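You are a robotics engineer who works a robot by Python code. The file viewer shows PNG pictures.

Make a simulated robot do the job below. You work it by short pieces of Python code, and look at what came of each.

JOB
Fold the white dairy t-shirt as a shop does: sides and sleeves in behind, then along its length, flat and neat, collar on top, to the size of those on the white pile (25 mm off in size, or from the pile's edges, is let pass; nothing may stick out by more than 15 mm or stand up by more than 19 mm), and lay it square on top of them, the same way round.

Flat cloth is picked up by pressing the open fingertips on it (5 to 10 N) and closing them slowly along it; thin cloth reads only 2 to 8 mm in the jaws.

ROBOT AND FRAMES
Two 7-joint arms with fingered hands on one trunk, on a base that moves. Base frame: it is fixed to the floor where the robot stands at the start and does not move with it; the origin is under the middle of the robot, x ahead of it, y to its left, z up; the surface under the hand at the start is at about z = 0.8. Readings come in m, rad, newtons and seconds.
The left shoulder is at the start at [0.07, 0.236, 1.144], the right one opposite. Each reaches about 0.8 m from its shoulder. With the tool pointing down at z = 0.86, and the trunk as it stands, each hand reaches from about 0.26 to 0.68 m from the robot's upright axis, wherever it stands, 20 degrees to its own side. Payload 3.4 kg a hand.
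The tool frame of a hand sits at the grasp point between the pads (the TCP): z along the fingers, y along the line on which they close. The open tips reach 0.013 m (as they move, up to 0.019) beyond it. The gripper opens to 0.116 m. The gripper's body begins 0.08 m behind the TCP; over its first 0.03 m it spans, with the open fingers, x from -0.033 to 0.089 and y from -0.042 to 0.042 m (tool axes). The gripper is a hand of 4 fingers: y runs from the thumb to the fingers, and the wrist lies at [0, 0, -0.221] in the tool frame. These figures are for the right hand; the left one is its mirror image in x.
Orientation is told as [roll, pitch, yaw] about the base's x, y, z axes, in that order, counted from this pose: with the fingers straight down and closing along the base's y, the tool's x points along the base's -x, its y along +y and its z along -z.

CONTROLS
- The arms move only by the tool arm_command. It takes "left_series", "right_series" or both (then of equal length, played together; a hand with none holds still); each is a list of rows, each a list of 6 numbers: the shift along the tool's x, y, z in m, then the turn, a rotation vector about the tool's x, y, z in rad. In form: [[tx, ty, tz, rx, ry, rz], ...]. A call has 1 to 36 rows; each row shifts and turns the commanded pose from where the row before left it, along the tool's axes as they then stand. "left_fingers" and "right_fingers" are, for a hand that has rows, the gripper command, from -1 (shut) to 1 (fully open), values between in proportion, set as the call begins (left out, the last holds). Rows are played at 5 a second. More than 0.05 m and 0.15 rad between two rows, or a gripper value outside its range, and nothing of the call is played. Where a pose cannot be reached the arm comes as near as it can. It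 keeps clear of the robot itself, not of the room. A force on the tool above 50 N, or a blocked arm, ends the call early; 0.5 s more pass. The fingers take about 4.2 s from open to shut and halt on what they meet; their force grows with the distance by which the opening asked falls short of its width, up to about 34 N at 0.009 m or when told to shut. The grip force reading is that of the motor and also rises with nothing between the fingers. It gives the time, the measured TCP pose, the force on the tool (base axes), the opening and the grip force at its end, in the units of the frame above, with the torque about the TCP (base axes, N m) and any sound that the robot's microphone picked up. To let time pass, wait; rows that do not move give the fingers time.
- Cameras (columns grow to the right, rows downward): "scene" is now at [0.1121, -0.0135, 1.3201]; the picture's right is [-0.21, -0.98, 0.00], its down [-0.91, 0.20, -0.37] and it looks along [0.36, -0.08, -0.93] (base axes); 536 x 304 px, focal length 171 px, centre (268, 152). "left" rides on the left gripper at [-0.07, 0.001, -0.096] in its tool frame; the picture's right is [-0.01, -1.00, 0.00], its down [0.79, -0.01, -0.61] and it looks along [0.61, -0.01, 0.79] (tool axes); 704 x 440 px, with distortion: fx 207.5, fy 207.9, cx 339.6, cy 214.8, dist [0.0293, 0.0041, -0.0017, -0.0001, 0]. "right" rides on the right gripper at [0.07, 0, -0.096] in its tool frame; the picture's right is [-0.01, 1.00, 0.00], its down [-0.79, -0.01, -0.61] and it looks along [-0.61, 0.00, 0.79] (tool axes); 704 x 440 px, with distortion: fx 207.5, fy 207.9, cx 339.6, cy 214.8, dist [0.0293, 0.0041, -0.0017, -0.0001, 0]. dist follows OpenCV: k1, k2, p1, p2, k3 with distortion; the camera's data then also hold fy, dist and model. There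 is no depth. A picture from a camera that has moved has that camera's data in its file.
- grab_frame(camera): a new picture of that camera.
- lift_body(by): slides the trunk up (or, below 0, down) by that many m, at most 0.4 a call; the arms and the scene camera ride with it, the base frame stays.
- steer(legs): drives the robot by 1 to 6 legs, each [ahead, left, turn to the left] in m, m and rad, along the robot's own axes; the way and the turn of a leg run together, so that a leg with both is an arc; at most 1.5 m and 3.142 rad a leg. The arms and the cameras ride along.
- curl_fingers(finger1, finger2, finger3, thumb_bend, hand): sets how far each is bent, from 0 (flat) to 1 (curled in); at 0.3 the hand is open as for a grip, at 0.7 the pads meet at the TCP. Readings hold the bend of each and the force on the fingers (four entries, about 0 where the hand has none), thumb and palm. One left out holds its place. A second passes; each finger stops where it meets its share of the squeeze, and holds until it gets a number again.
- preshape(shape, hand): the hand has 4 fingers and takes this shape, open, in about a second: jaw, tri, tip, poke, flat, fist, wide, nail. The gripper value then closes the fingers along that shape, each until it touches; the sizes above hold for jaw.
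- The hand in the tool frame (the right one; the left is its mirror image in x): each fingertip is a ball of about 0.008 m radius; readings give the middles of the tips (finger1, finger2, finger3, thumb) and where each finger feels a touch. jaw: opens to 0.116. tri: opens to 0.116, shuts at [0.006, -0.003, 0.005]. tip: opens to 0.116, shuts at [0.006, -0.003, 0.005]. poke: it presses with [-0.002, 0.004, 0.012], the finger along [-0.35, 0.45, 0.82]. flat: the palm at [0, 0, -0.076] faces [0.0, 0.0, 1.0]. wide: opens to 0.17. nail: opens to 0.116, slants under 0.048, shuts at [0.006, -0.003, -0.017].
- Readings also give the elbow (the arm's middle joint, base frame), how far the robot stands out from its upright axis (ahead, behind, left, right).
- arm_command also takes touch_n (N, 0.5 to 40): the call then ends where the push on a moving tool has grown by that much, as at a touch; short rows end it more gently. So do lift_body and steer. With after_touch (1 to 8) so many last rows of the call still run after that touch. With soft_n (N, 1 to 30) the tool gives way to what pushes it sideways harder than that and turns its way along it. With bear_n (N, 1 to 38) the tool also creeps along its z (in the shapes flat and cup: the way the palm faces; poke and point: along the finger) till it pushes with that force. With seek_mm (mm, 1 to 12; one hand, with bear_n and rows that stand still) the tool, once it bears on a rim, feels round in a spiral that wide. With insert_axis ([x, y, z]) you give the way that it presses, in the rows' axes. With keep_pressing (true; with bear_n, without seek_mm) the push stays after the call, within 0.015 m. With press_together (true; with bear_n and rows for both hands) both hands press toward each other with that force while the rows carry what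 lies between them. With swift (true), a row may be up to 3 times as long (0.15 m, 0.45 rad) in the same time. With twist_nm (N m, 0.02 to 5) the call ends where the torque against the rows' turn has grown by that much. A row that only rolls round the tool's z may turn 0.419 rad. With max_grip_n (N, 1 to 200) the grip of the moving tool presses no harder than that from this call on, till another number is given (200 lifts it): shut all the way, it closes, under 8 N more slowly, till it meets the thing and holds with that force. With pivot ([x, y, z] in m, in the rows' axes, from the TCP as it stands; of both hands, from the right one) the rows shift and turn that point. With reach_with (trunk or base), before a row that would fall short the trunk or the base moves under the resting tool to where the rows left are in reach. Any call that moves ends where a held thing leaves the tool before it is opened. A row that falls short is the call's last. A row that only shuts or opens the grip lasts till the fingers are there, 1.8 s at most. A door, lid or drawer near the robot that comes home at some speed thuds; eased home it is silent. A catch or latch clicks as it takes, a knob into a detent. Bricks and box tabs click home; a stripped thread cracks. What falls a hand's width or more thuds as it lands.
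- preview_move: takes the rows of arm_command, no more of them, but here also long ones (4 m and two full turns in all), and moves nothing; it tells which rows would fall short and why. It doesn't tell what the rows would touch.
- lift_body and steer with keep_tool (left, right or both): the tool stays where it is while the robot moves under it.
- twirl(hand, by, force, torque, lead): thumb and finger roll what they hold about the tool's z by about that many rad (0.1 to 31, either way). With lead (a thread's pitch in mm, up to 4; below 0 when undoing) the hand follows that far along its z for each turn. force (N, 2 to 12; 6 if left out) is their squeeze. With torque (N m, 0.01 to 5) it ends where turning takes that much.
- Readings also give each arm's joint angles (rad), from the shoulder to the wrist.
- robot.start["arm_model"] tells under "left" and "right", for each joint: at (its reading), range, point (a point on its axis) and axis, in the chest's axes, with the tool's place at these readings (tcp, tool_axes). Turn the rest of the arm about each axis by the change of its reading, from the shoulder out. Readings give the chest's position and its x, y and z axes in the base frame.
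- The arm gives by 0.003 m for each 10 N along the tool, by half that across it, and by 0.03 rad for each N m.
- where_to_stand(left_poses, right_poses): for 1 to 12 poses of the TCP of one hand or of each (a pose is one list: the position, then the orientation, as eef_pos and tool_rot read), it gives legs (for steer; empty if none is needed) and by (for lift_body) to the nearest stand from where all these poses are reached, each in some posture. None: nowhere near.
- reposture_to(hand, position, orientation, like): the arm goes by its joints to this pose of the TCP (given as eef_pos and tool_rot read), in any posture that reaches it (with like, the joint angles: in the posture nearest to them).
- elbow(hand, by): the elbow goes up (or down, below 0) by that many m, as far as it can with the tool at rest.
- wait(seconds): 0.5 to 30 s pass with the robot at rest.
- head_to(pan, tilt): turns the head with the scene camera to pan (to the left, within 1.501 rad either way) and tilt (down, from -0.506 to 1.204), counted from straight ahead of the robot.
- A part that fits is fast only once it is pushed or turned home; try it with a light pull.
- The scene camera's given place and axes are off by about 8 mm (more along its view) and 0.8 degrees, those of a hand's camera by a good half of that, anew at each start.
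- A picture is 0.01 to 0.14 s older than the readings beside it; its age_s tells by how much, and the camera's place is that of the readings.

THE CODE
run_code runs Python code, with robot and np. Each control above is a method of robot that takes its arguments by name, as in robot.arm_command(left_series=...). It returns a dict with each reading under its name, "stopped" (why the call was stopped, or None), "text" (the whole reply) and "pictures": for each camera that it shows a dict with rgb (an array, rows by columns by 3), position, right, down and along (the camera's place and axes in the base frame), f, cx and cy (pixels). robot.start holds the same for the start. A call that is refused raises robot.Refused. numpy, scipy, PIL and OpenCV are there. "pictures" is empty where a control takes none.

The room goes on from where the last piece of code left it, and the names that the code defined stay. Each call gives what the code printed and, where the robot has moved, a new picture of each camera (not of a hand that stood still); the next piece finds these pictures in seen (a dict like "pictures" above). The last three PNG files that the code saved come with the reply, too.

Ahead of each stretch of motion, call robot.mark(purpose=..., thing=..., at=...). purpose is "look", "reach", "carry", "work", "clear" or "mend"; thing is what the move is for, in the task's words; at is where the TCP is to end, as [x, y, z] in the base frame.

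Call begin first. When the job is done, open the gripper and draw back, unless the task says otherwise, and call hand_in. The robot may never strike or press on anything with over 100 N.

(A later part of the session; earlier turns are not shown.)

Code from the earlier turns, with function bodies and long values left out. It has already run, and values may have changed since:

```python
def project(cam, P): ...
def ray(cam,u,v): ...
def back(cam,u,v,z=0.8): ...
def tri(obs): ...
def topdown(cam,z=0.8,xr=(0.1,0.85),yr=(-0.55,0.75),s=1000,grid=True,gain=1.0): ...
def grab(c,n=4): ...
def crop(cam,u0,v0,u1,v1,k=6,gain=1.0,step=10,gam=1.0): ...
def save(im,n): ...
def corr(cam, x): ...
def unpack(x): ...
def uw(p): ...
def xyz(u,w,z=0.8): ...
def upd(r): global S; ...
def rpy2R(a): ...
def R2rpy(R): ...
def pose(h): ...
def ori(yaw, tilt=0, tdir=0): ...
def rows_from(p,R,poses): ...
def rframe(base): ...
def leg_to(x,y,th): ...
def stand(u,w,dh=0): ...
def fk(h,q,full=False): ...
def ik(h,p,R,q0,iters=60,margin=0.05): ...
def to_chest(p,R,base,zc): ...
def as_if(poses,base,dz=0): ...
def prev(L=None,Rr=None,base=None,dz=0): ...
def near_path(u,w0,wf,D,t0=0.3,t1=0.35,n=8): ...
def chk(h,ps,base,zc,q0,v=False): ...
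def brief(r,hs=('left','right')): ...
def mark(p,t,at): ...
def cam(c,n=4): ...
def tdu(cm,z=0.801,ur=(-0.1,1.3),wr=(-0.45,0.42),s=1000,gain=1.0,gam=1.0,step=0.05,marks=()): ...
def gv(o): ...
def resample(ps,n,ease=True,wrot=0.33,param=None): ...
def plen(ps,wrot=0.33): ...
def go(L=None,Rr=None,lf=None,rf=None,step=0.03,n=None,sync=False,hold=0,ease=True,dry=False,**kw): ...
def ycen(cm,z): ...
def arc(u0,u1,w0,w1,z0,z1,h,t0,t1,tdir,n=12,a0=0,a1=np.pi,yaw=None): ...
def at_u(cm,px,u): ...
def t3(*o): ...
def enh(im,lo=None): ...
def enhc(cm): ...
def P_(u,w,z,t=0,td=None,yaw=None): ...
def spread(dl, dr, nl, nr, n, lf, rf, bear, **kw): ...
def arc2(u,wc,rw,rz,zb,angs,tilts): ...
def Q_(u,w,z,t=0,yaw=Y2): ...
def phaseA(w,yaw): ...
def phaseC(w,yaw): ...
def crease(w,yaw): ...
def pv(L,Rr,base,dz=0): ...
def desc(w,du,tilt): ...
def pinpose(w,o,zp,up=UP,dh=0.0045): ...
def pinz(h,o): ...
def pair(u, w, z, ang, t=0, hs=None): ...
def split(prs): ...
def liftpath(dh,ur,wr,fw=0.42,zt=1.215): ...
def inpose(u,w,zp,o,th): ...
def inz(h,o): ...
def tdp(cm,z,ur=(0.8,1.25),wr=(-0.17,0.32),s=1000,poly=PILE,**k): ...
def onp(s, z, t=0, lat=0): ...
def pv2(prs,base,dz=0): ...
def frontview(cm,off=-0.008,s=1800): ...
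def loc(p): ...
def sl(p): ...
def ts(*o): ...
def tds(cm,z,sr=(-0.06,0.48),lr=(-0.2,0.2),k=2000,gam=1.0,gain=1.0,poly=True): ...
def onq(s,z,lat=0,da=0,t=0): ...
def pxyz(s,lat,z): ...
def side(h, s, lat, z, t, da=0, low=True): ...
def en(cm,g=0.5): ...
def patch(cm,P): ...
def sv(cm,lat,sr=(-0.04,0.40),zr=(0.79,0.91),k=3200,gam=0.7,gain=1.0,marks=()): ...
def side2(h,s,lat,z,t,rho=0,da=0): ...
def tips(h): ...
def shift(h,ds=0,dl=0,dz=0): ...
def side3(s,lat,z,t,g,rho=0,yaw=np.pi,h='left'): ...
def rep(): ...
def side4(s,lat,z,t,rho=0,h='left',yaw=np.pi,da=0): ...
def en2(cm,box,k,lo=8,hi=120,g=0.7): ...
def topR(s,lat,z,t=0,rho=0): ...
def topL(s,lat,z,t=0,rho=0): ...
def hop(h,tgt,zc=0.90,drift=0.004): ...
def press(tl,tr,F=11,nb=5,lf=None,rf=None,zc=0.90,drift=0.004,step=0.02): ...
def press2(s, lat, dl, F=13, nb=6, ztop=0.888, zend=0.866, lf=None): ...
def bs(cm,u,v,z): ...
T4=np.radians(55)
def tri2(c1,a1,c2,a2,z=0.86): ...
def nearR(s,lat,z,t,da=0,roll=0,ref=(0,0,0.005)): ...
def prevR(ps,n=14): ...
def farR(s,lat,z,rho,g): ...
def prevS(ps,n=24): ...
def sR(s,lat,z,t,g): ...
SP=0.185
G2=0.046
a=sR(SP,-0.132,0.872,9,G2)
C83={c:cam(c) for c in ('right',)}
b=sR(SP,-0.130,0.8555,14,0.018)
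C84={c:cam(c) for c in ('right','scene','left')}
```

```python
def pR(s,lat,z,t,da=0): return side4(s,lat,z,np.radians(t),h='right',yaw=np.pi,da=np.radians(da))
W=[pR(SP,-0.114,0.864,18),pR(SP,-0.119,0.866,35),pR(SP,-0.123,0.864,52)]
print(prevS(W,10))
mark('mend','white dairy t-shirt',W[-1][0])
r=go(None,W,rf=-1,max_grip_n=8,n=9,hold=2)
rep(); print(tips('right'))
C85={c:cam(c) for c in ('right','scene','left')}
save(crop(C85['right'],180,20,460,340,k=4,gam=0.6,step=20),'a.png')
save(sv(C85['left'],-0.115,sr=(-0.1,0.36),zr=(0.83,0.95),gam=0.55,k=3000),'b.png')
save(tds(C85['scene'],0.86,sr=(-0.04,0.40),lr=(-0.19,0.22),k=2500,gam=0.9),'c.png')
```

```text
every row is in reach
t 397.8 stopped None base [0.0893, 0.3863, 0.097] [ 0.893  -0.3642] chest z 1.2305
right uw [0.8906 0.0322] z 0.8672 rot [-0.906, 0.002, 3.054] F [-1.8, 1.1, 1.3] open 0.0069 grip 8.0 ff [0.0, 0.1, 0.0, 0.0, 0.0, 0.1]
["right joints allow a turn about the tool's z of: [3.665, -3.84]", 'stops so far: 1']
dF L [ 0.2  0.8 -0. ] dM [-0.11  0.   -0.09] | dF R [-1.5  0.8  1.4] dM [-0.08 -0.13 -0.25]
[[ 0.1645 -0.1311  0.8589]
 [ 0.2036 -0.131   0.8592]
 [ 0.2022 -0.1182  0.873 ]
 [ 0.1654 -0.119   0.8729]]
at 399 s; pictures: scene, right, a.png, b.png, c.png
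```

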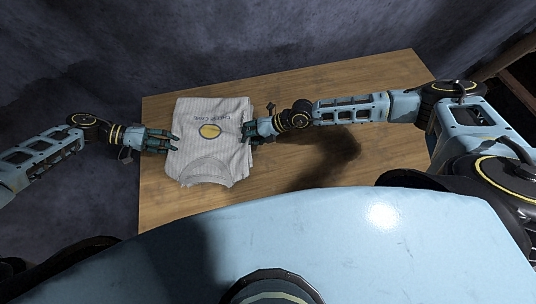

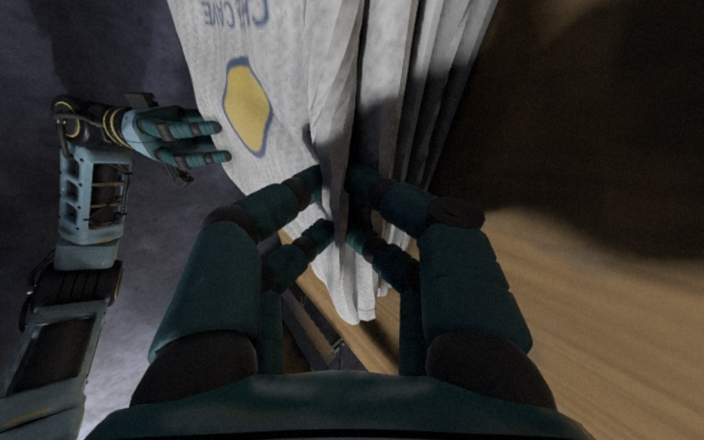

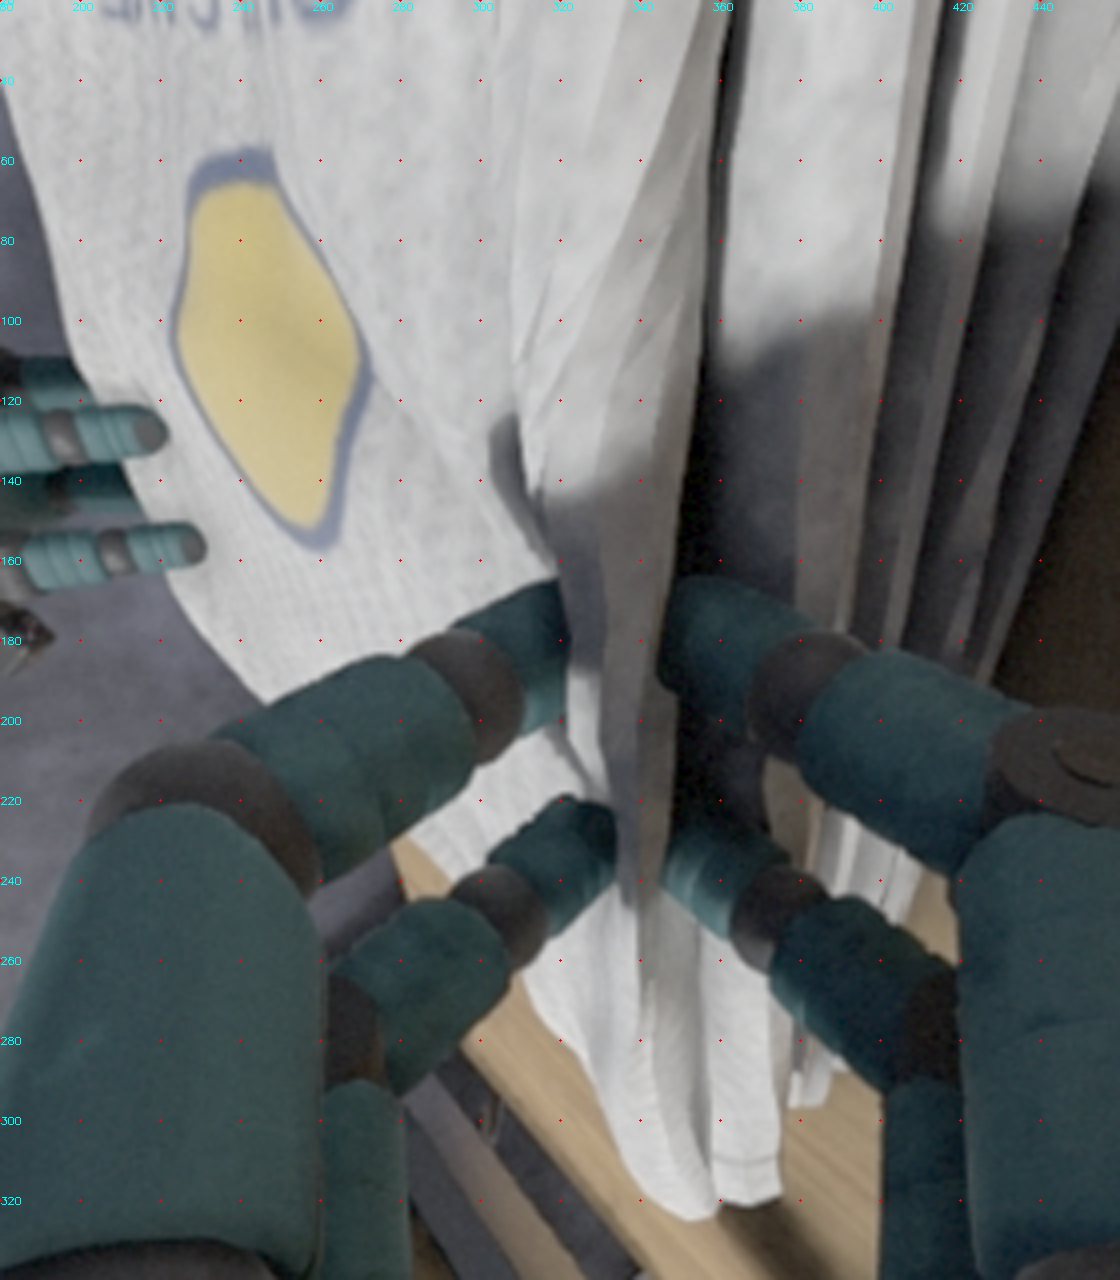

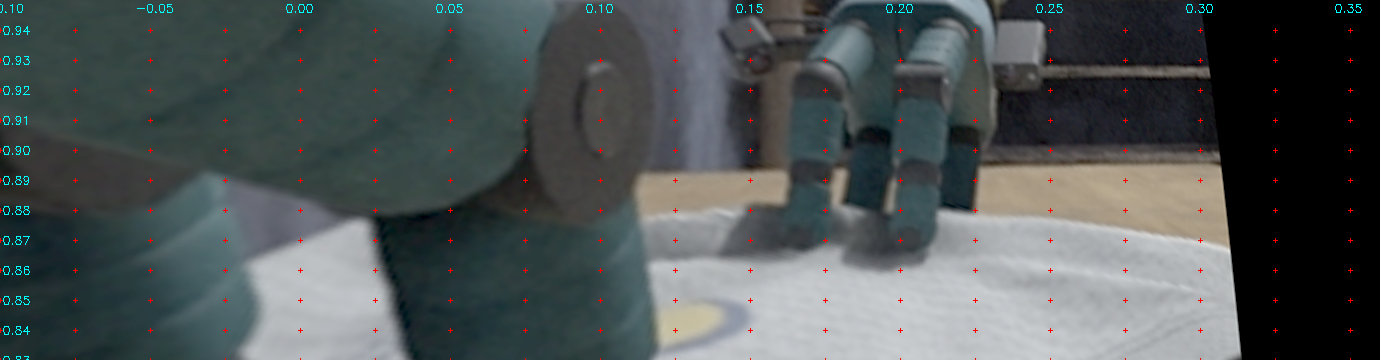

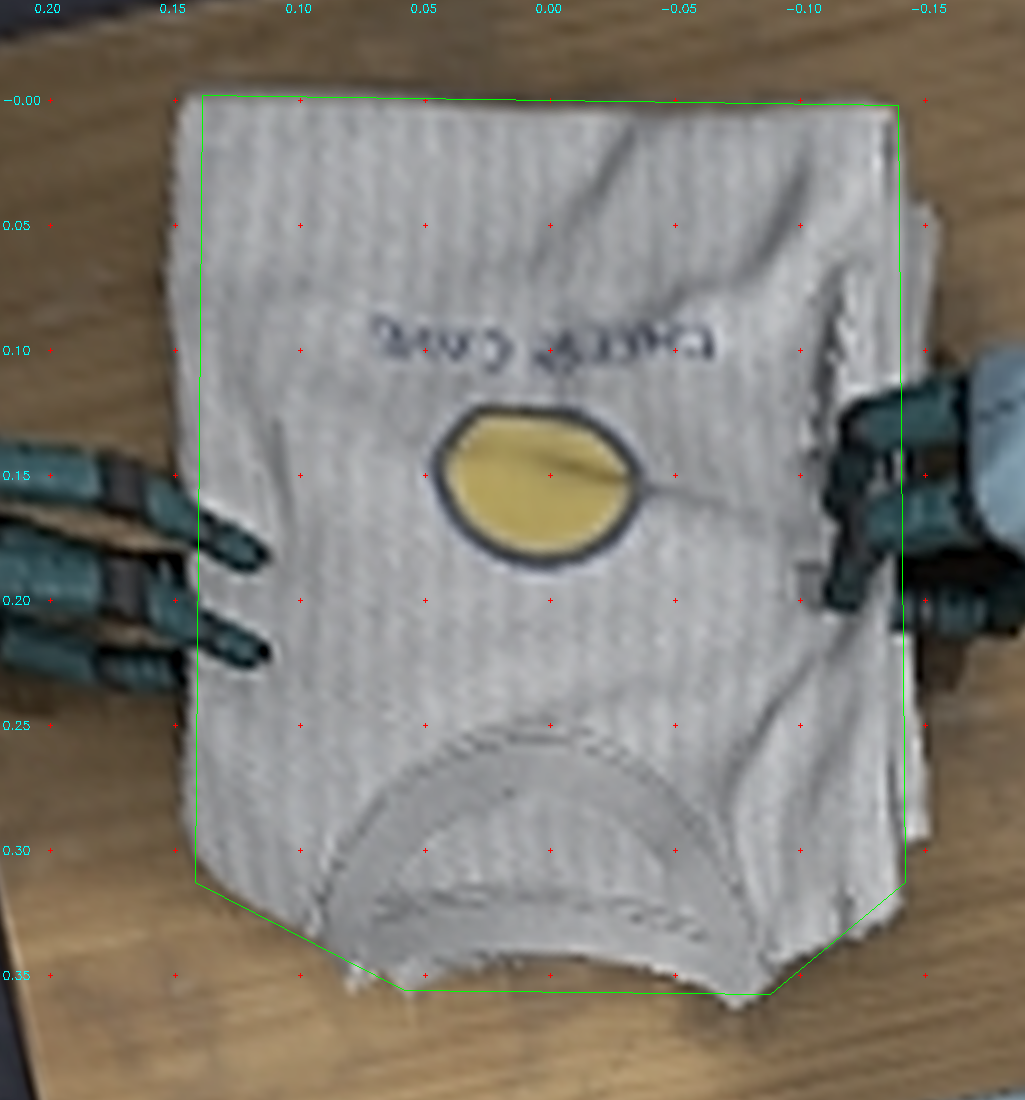

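```python
aL=shift('left',0,-0.003,-0.002); aR=shift('right',0,-0.002,-0.001)
bL=side3(0.207,0.124,0.859,T4,0.04); bR=sR(SP-0.001,-0.133,0.858,52,0.04)
r=go([aL,bL],[aR,bR],n=8,dry=True)
mark('mend','white dairy t-shirt',aL[0])
r=go([aL],[aR],n=2)
mark('clear','white dairy t-shirt',bL[0])
r=go([bL],[bR],lf=gv(0.04),rf=gv(0.04),max_grip_n=200,n=6,hold=2,ease=False)
rep(); print(tips('left')); print(tips('right'))
C86={c:cam(c) for c in ('right','scene','left')}
save(crop(C86['right'],220,20,460,340,k=4,gam=0.6,step=20),'a.png')
save(crop(C86['left'],220,20,460,340,k=4,gam=0.55,step=20),'b.png')
save(tds(C86['scene'],0.86,sr=(-0.04,0.40),lr=(-0.19,0.22),k=2500,gam=0.9),'c.png')
```

```text
8 every row is in reach
t 402.4 stopped None base [0.0893, 0.3863, 0.097] [ 0.893  -0.3642] chest z 1.2305
left uw [1.1383 0.0595] z 0.8681 rot [0.964, 0.005, 3.06] F [2.3, 1.4, -0.3] open 0.0095 grip 9.5 ff [0.1, 0.0, 0.1, 0.1, 0.1, 0.0]
right uw [0.8888 0.0318] z 0.8661 rot [-0.906, 0.0, 3.054] F [-1.9, 1.2, 1.3] open 0.0069 grip 8.2 ff [0.1, 0.1, 0.0, 0.0, 0.1, 0.0]
["left joints allow a turn about the tool's z of: [4.189, -1.92]", "right joints allow a turn about the tool's z of: [3.665, -3.84]", 'stops so far: 1']
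t 404.7 stopped None base [0.0893, 0.3863, 0.097] [ 0.893  -0.3642] chest z 1.2305
left uw [1.1305 0.0571] z 0.885 rot [0.964, 0.005, 3.06] F [2.5, 1.6, -1.1] open 0.0241 grip 1.5 ff [0.0, 0.1, 0.0, 0.1, 0.0, 0.1]
right uw [0.8988 0.0332] z 0.8835 rot [-0.913, 0.0, 3.063] F [-1.8, -0.1, 0.7] open 0.0399 grip 0.1 ff [0.0, 0.0, 0.0, 0.0, 0.0, 0.0]
["left joints allow a turn about the tool's z of: [4.363, -1.92]", "right joints allow a turn about the tool's z of: [3.491, -3.84]", 'stops so far: 1']
dF L [ 0.1  0.9 -0.4] dM [-0.18 -0.01 -0.06] | dF R [-1.6 -0.6  0.6] dM [ 0.04 -0.14 -0.28]
[[0.2268 0.0992 0.8966]
 [0.1885 0.0988 0.8959]
 [0.1883 0.1191 0.8688]
 [0.226  0.1194 0.8666]]
[[ 0.1657 -0.1327  0.8589]
 [ 0.2035 -0.1341  0.8573]
 [ 0.2031 -0.0991  0.9025]
 [ 0.1667 -0.099   0.903 ]]
at 405 s; pictures: scene, right, left, a.png, b.png, c.png
```

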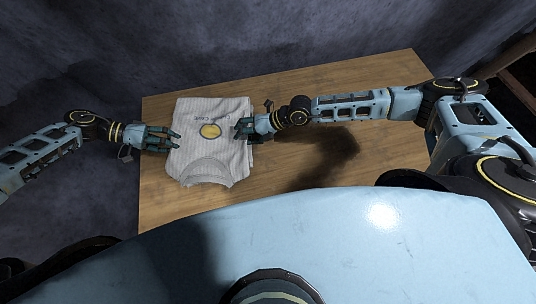

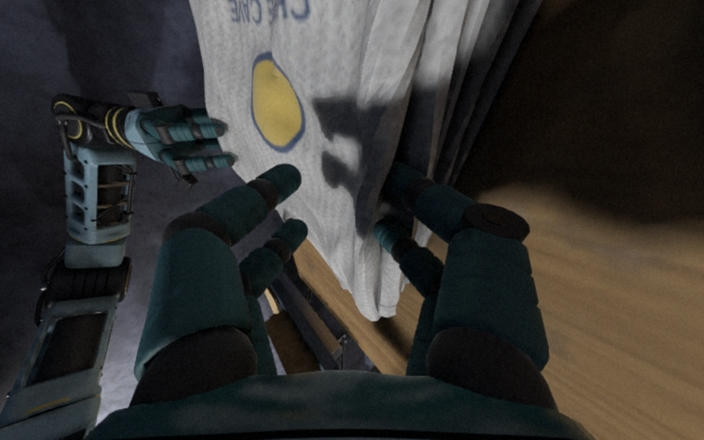

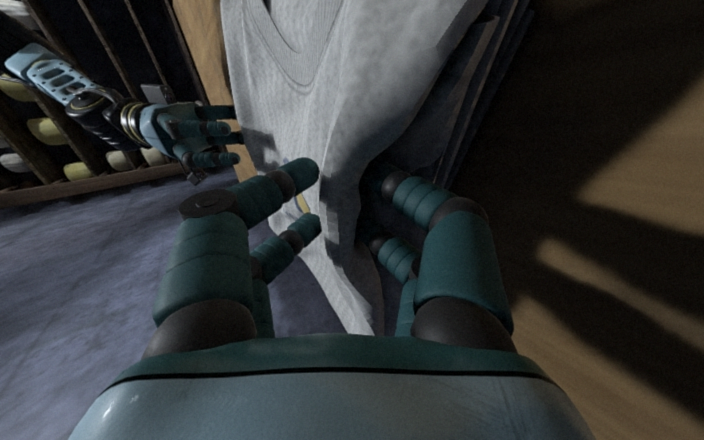

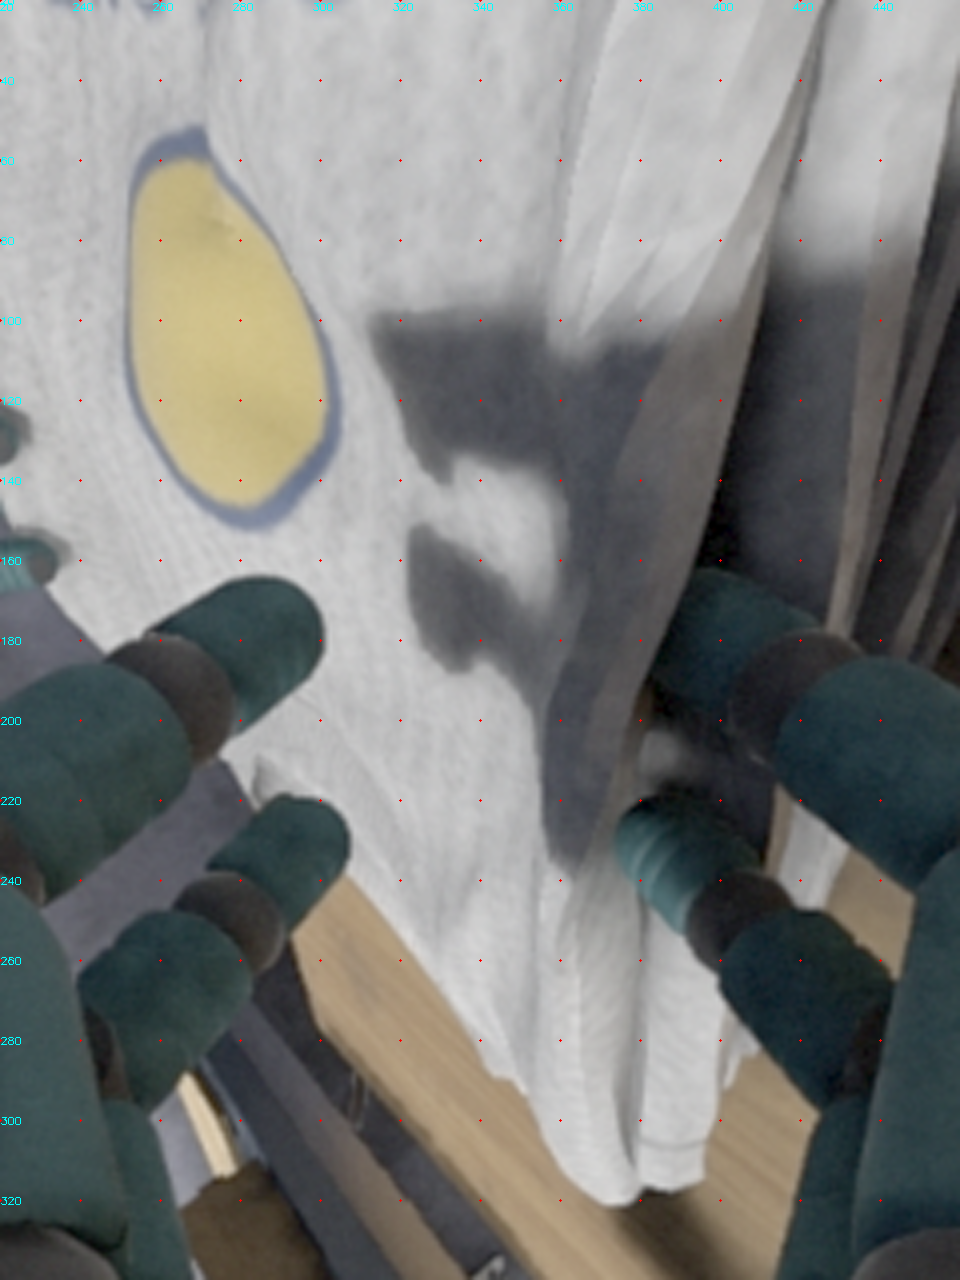

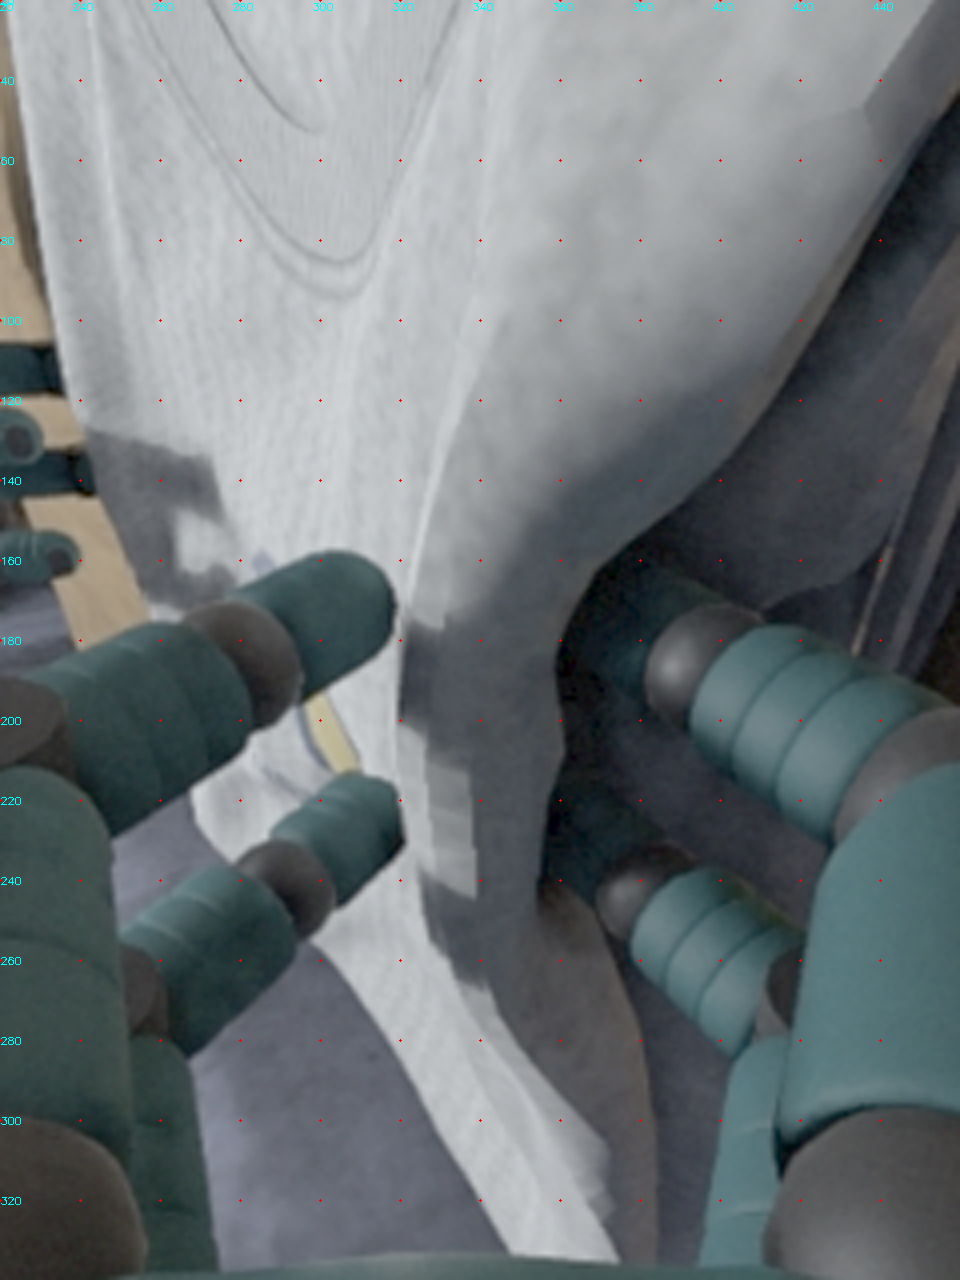

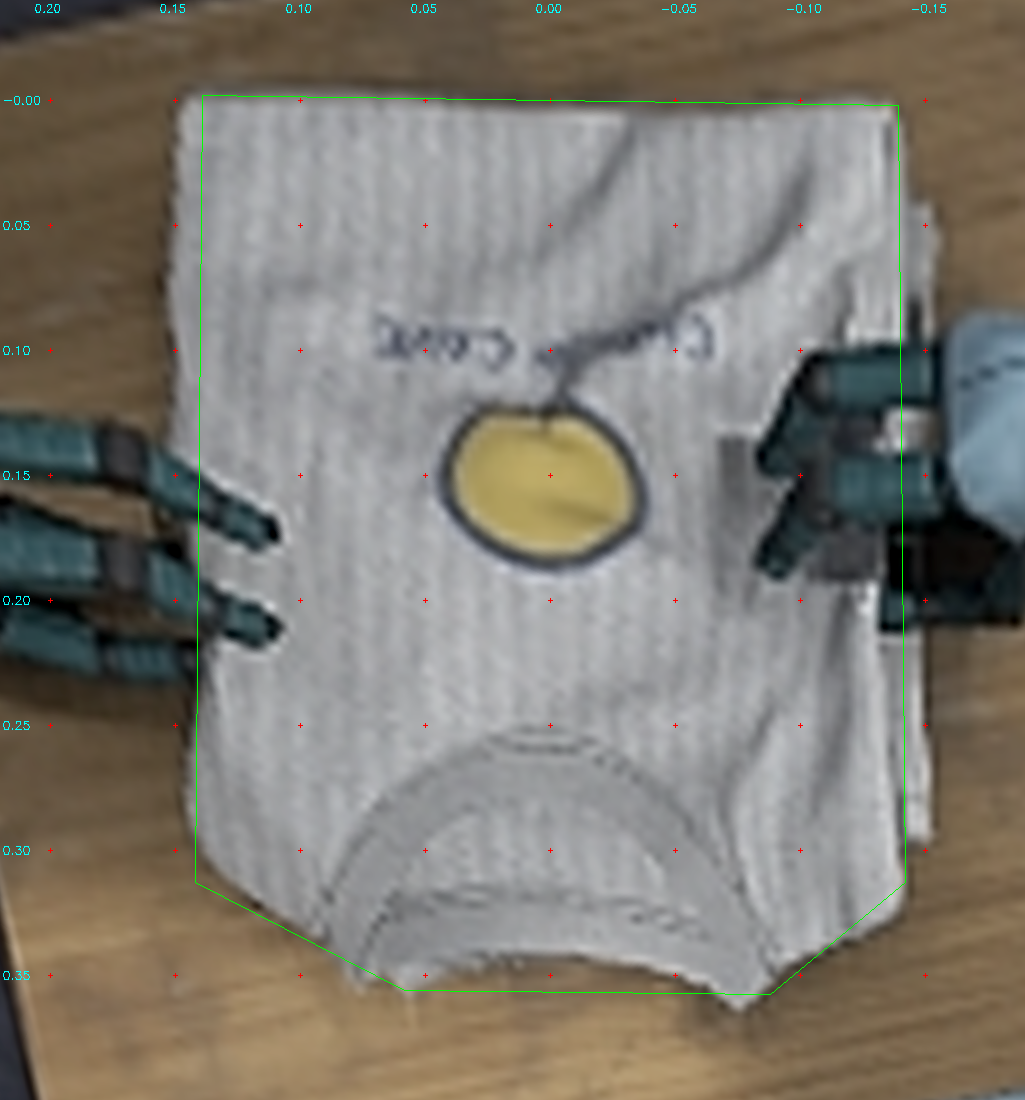

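```python
bL=side3(0.207,0.127,0.8585,T4,0.056)
mark('clear','white dairy t-shirt',bL[0])
r=go([bL],lf=gv(0.056),n=6,hold=2,ease=False)
rep(); print(tips('left'))
C87={c:cam(c) for c in ('right','left')}
save(crop(C87['left'],220,20,480,340,k=4,gam=0.55,step=20),'b.png')
save(np.vstack([sv(C87['left'],0.135,gam=0.55,zr=(0.80,0.91)),sv(C87['right'],0.12,gam=0.7,zr=(0.83,0.92)),sv(C87['right'],-0.135,gam=0.7,zr=(0.80,0.90))]),'a.png')
```

```text
t 406.6 stopped None base [0.0893, 0.3863, 0.097] [ 0.893  -0.3642] chest z 1.2305
left uw [1.1294 0.0579] z 0.8911 rot [0.955, -0.004, 3.06] F [2.4, 1.4, -1.1] open 0.0554 grip 0.0 ff [0.0, 0.0, 0.0, 0.0, 0.0, 0.0]
["left joints allow a turn about the tool's z of: [4.363, -1.92]", 'stops so far: 1']
dF L [-0.1  0.8 -0.4] dM [-0.19 -0.02 -0.07] | dF R [-1.5 -0.6  0.6] dM [ 0.06 -0.14 -0.26]
[[0.2259 0.087  0.9188]
 [0.1869 0.0859 0.9177]
 [0.1879 0.128  0.8602]
 [0.2242 0.1285 0.8598]]
at 407 s; pictures: scene, left, b.png, a.png
```

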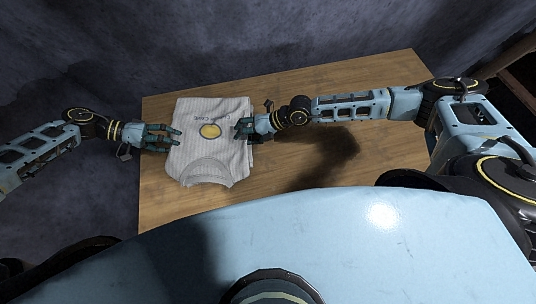

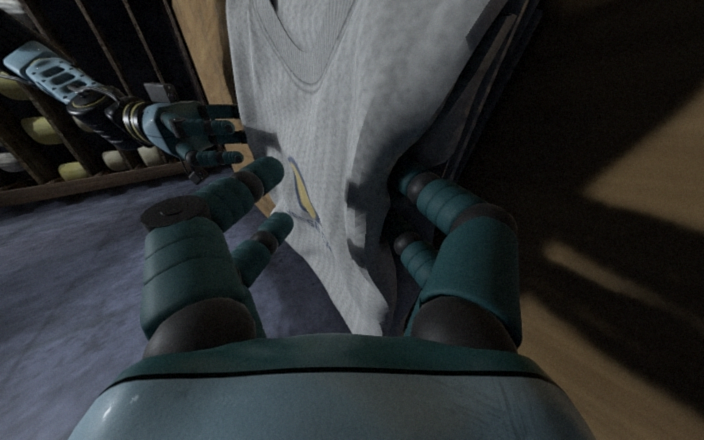

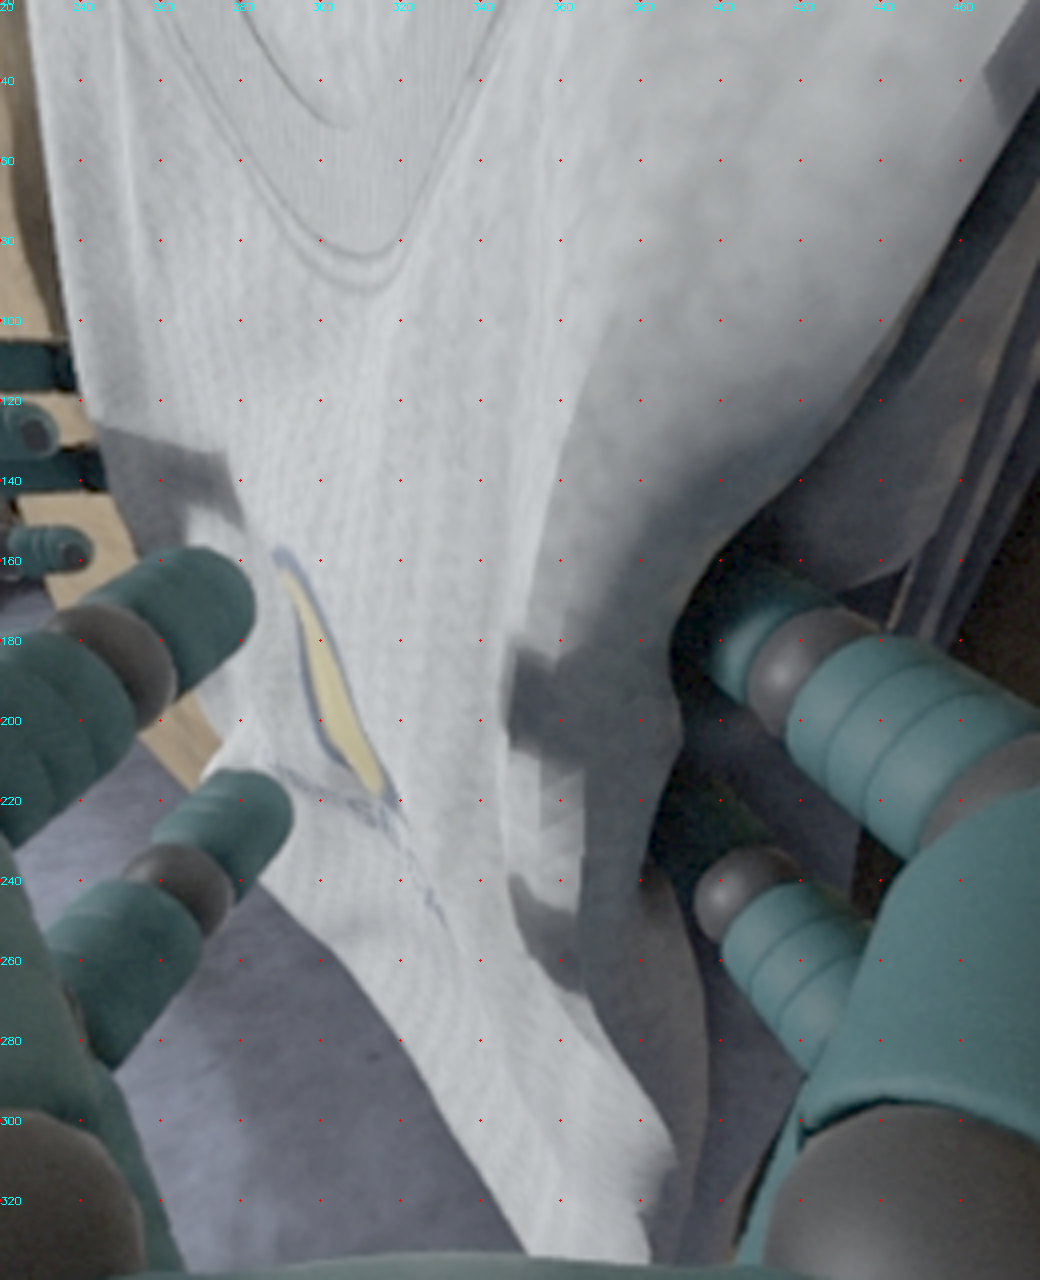

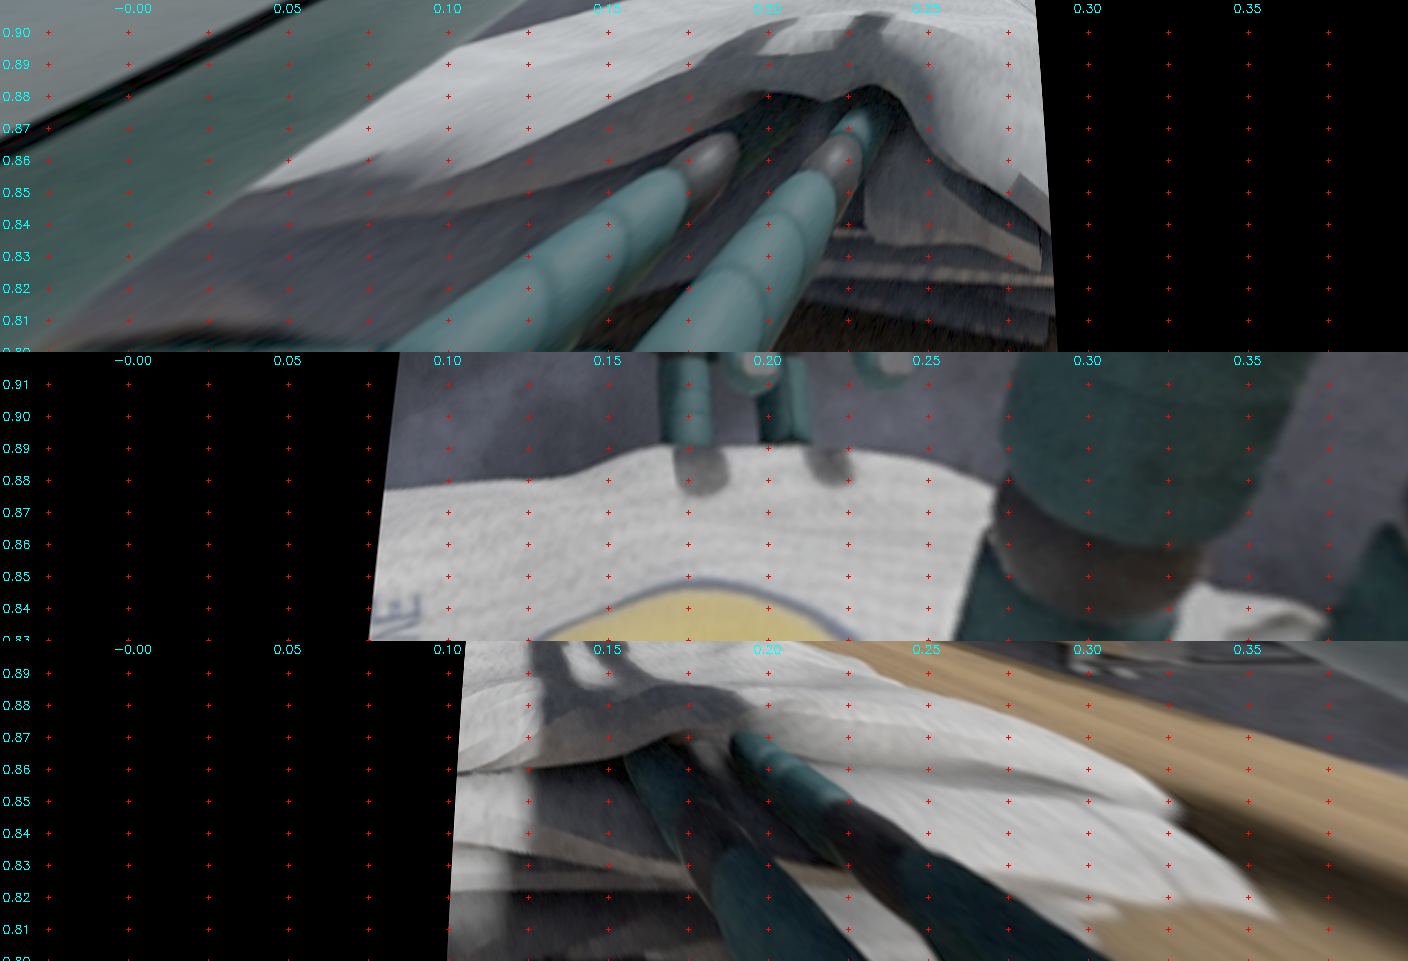

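```python
bL=side3(0.207,0.168,0.860,T4,0.056); bR=sR(SP-0.001,-0.168,0.861,52,0.04)
r=go([bL],[bR],n=7,dry=True)
mark('clear','white dairy t-shirt',bL[0])
r=go([bL],[bR],n=7)
print(tips('left')); print(tips('right'))
C88={c:cam(c) for c in ('right','left','scene')}
save(np.vstack([sv(C88['left'],0.135,gam=0.55,zr=(0.80,0.91)),sv(C88['right'],0.12,gam=0.7,zr=(0.83,0.92)),sv(C88['right'],-0.135,gam=0.7,zr=(0.80,0.90)),sv(C88['left'],-0.125,gam=0.55,zr=(0.83,0.91))]),'a.png')
save(np.hstack([crop(C88['left'],220,0,480,350,k=3,gam=0.55,step=20),crop(C88['right'],220,0,480,350,k=3,gam=0.7,step=20)]),'b.png')
save(tds(C88['scene'],0.86,sr=(-0.04,0.40),lr=(-0.19,0.22),k=2500,gam=0.9),'c.png')
```

```text
7 every row is in reach
t 408.5 stopped None base [0.0893, 0.3863, 0.097] [ 0.893  -0.3642] chest z 1.2305
left uw [1.1685 0.0658] z 0.8927 rot [0.956, -0.004, 3.06] F [2.4, 0.6, -0.8] open 0.0554 grip 0.2 ff [0.0, 0.1, 0.0, 0.0, 0.0, 0.1]
right uw [0.8646 0.0269] z 0.8861 rot [-0.904, -0.002, 3.061] F [-1.7, 0.5, 1.1] open 0.0399 grip 0.1 ff [0.0, 0.0, 0.0, 0.0, 0.0, 0.0]
["left joints allow a turn about the tool's z of: [4.189, -1.92]", "right joints allow a turn about the tool's z of: [3.491, -2.443]", 'stops so far: 1']
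[[0.226  0.1269 0.9204]
 [0.187  0.1258 0.9193]
 [0.188  0.1679 0.8618]
 [0.2242 0.1684 0.8614]]
[[ 0.165  -0.1678  0.8616]
 [ 0.2029 -0.1692  0.8601]
 [ 0.2023 -0.1337  0.9049]
 [ 0.1659 -0.1337  0.9054]]
at 409 s; pictures: scene, right, left, a.png, b.png, c.png
```

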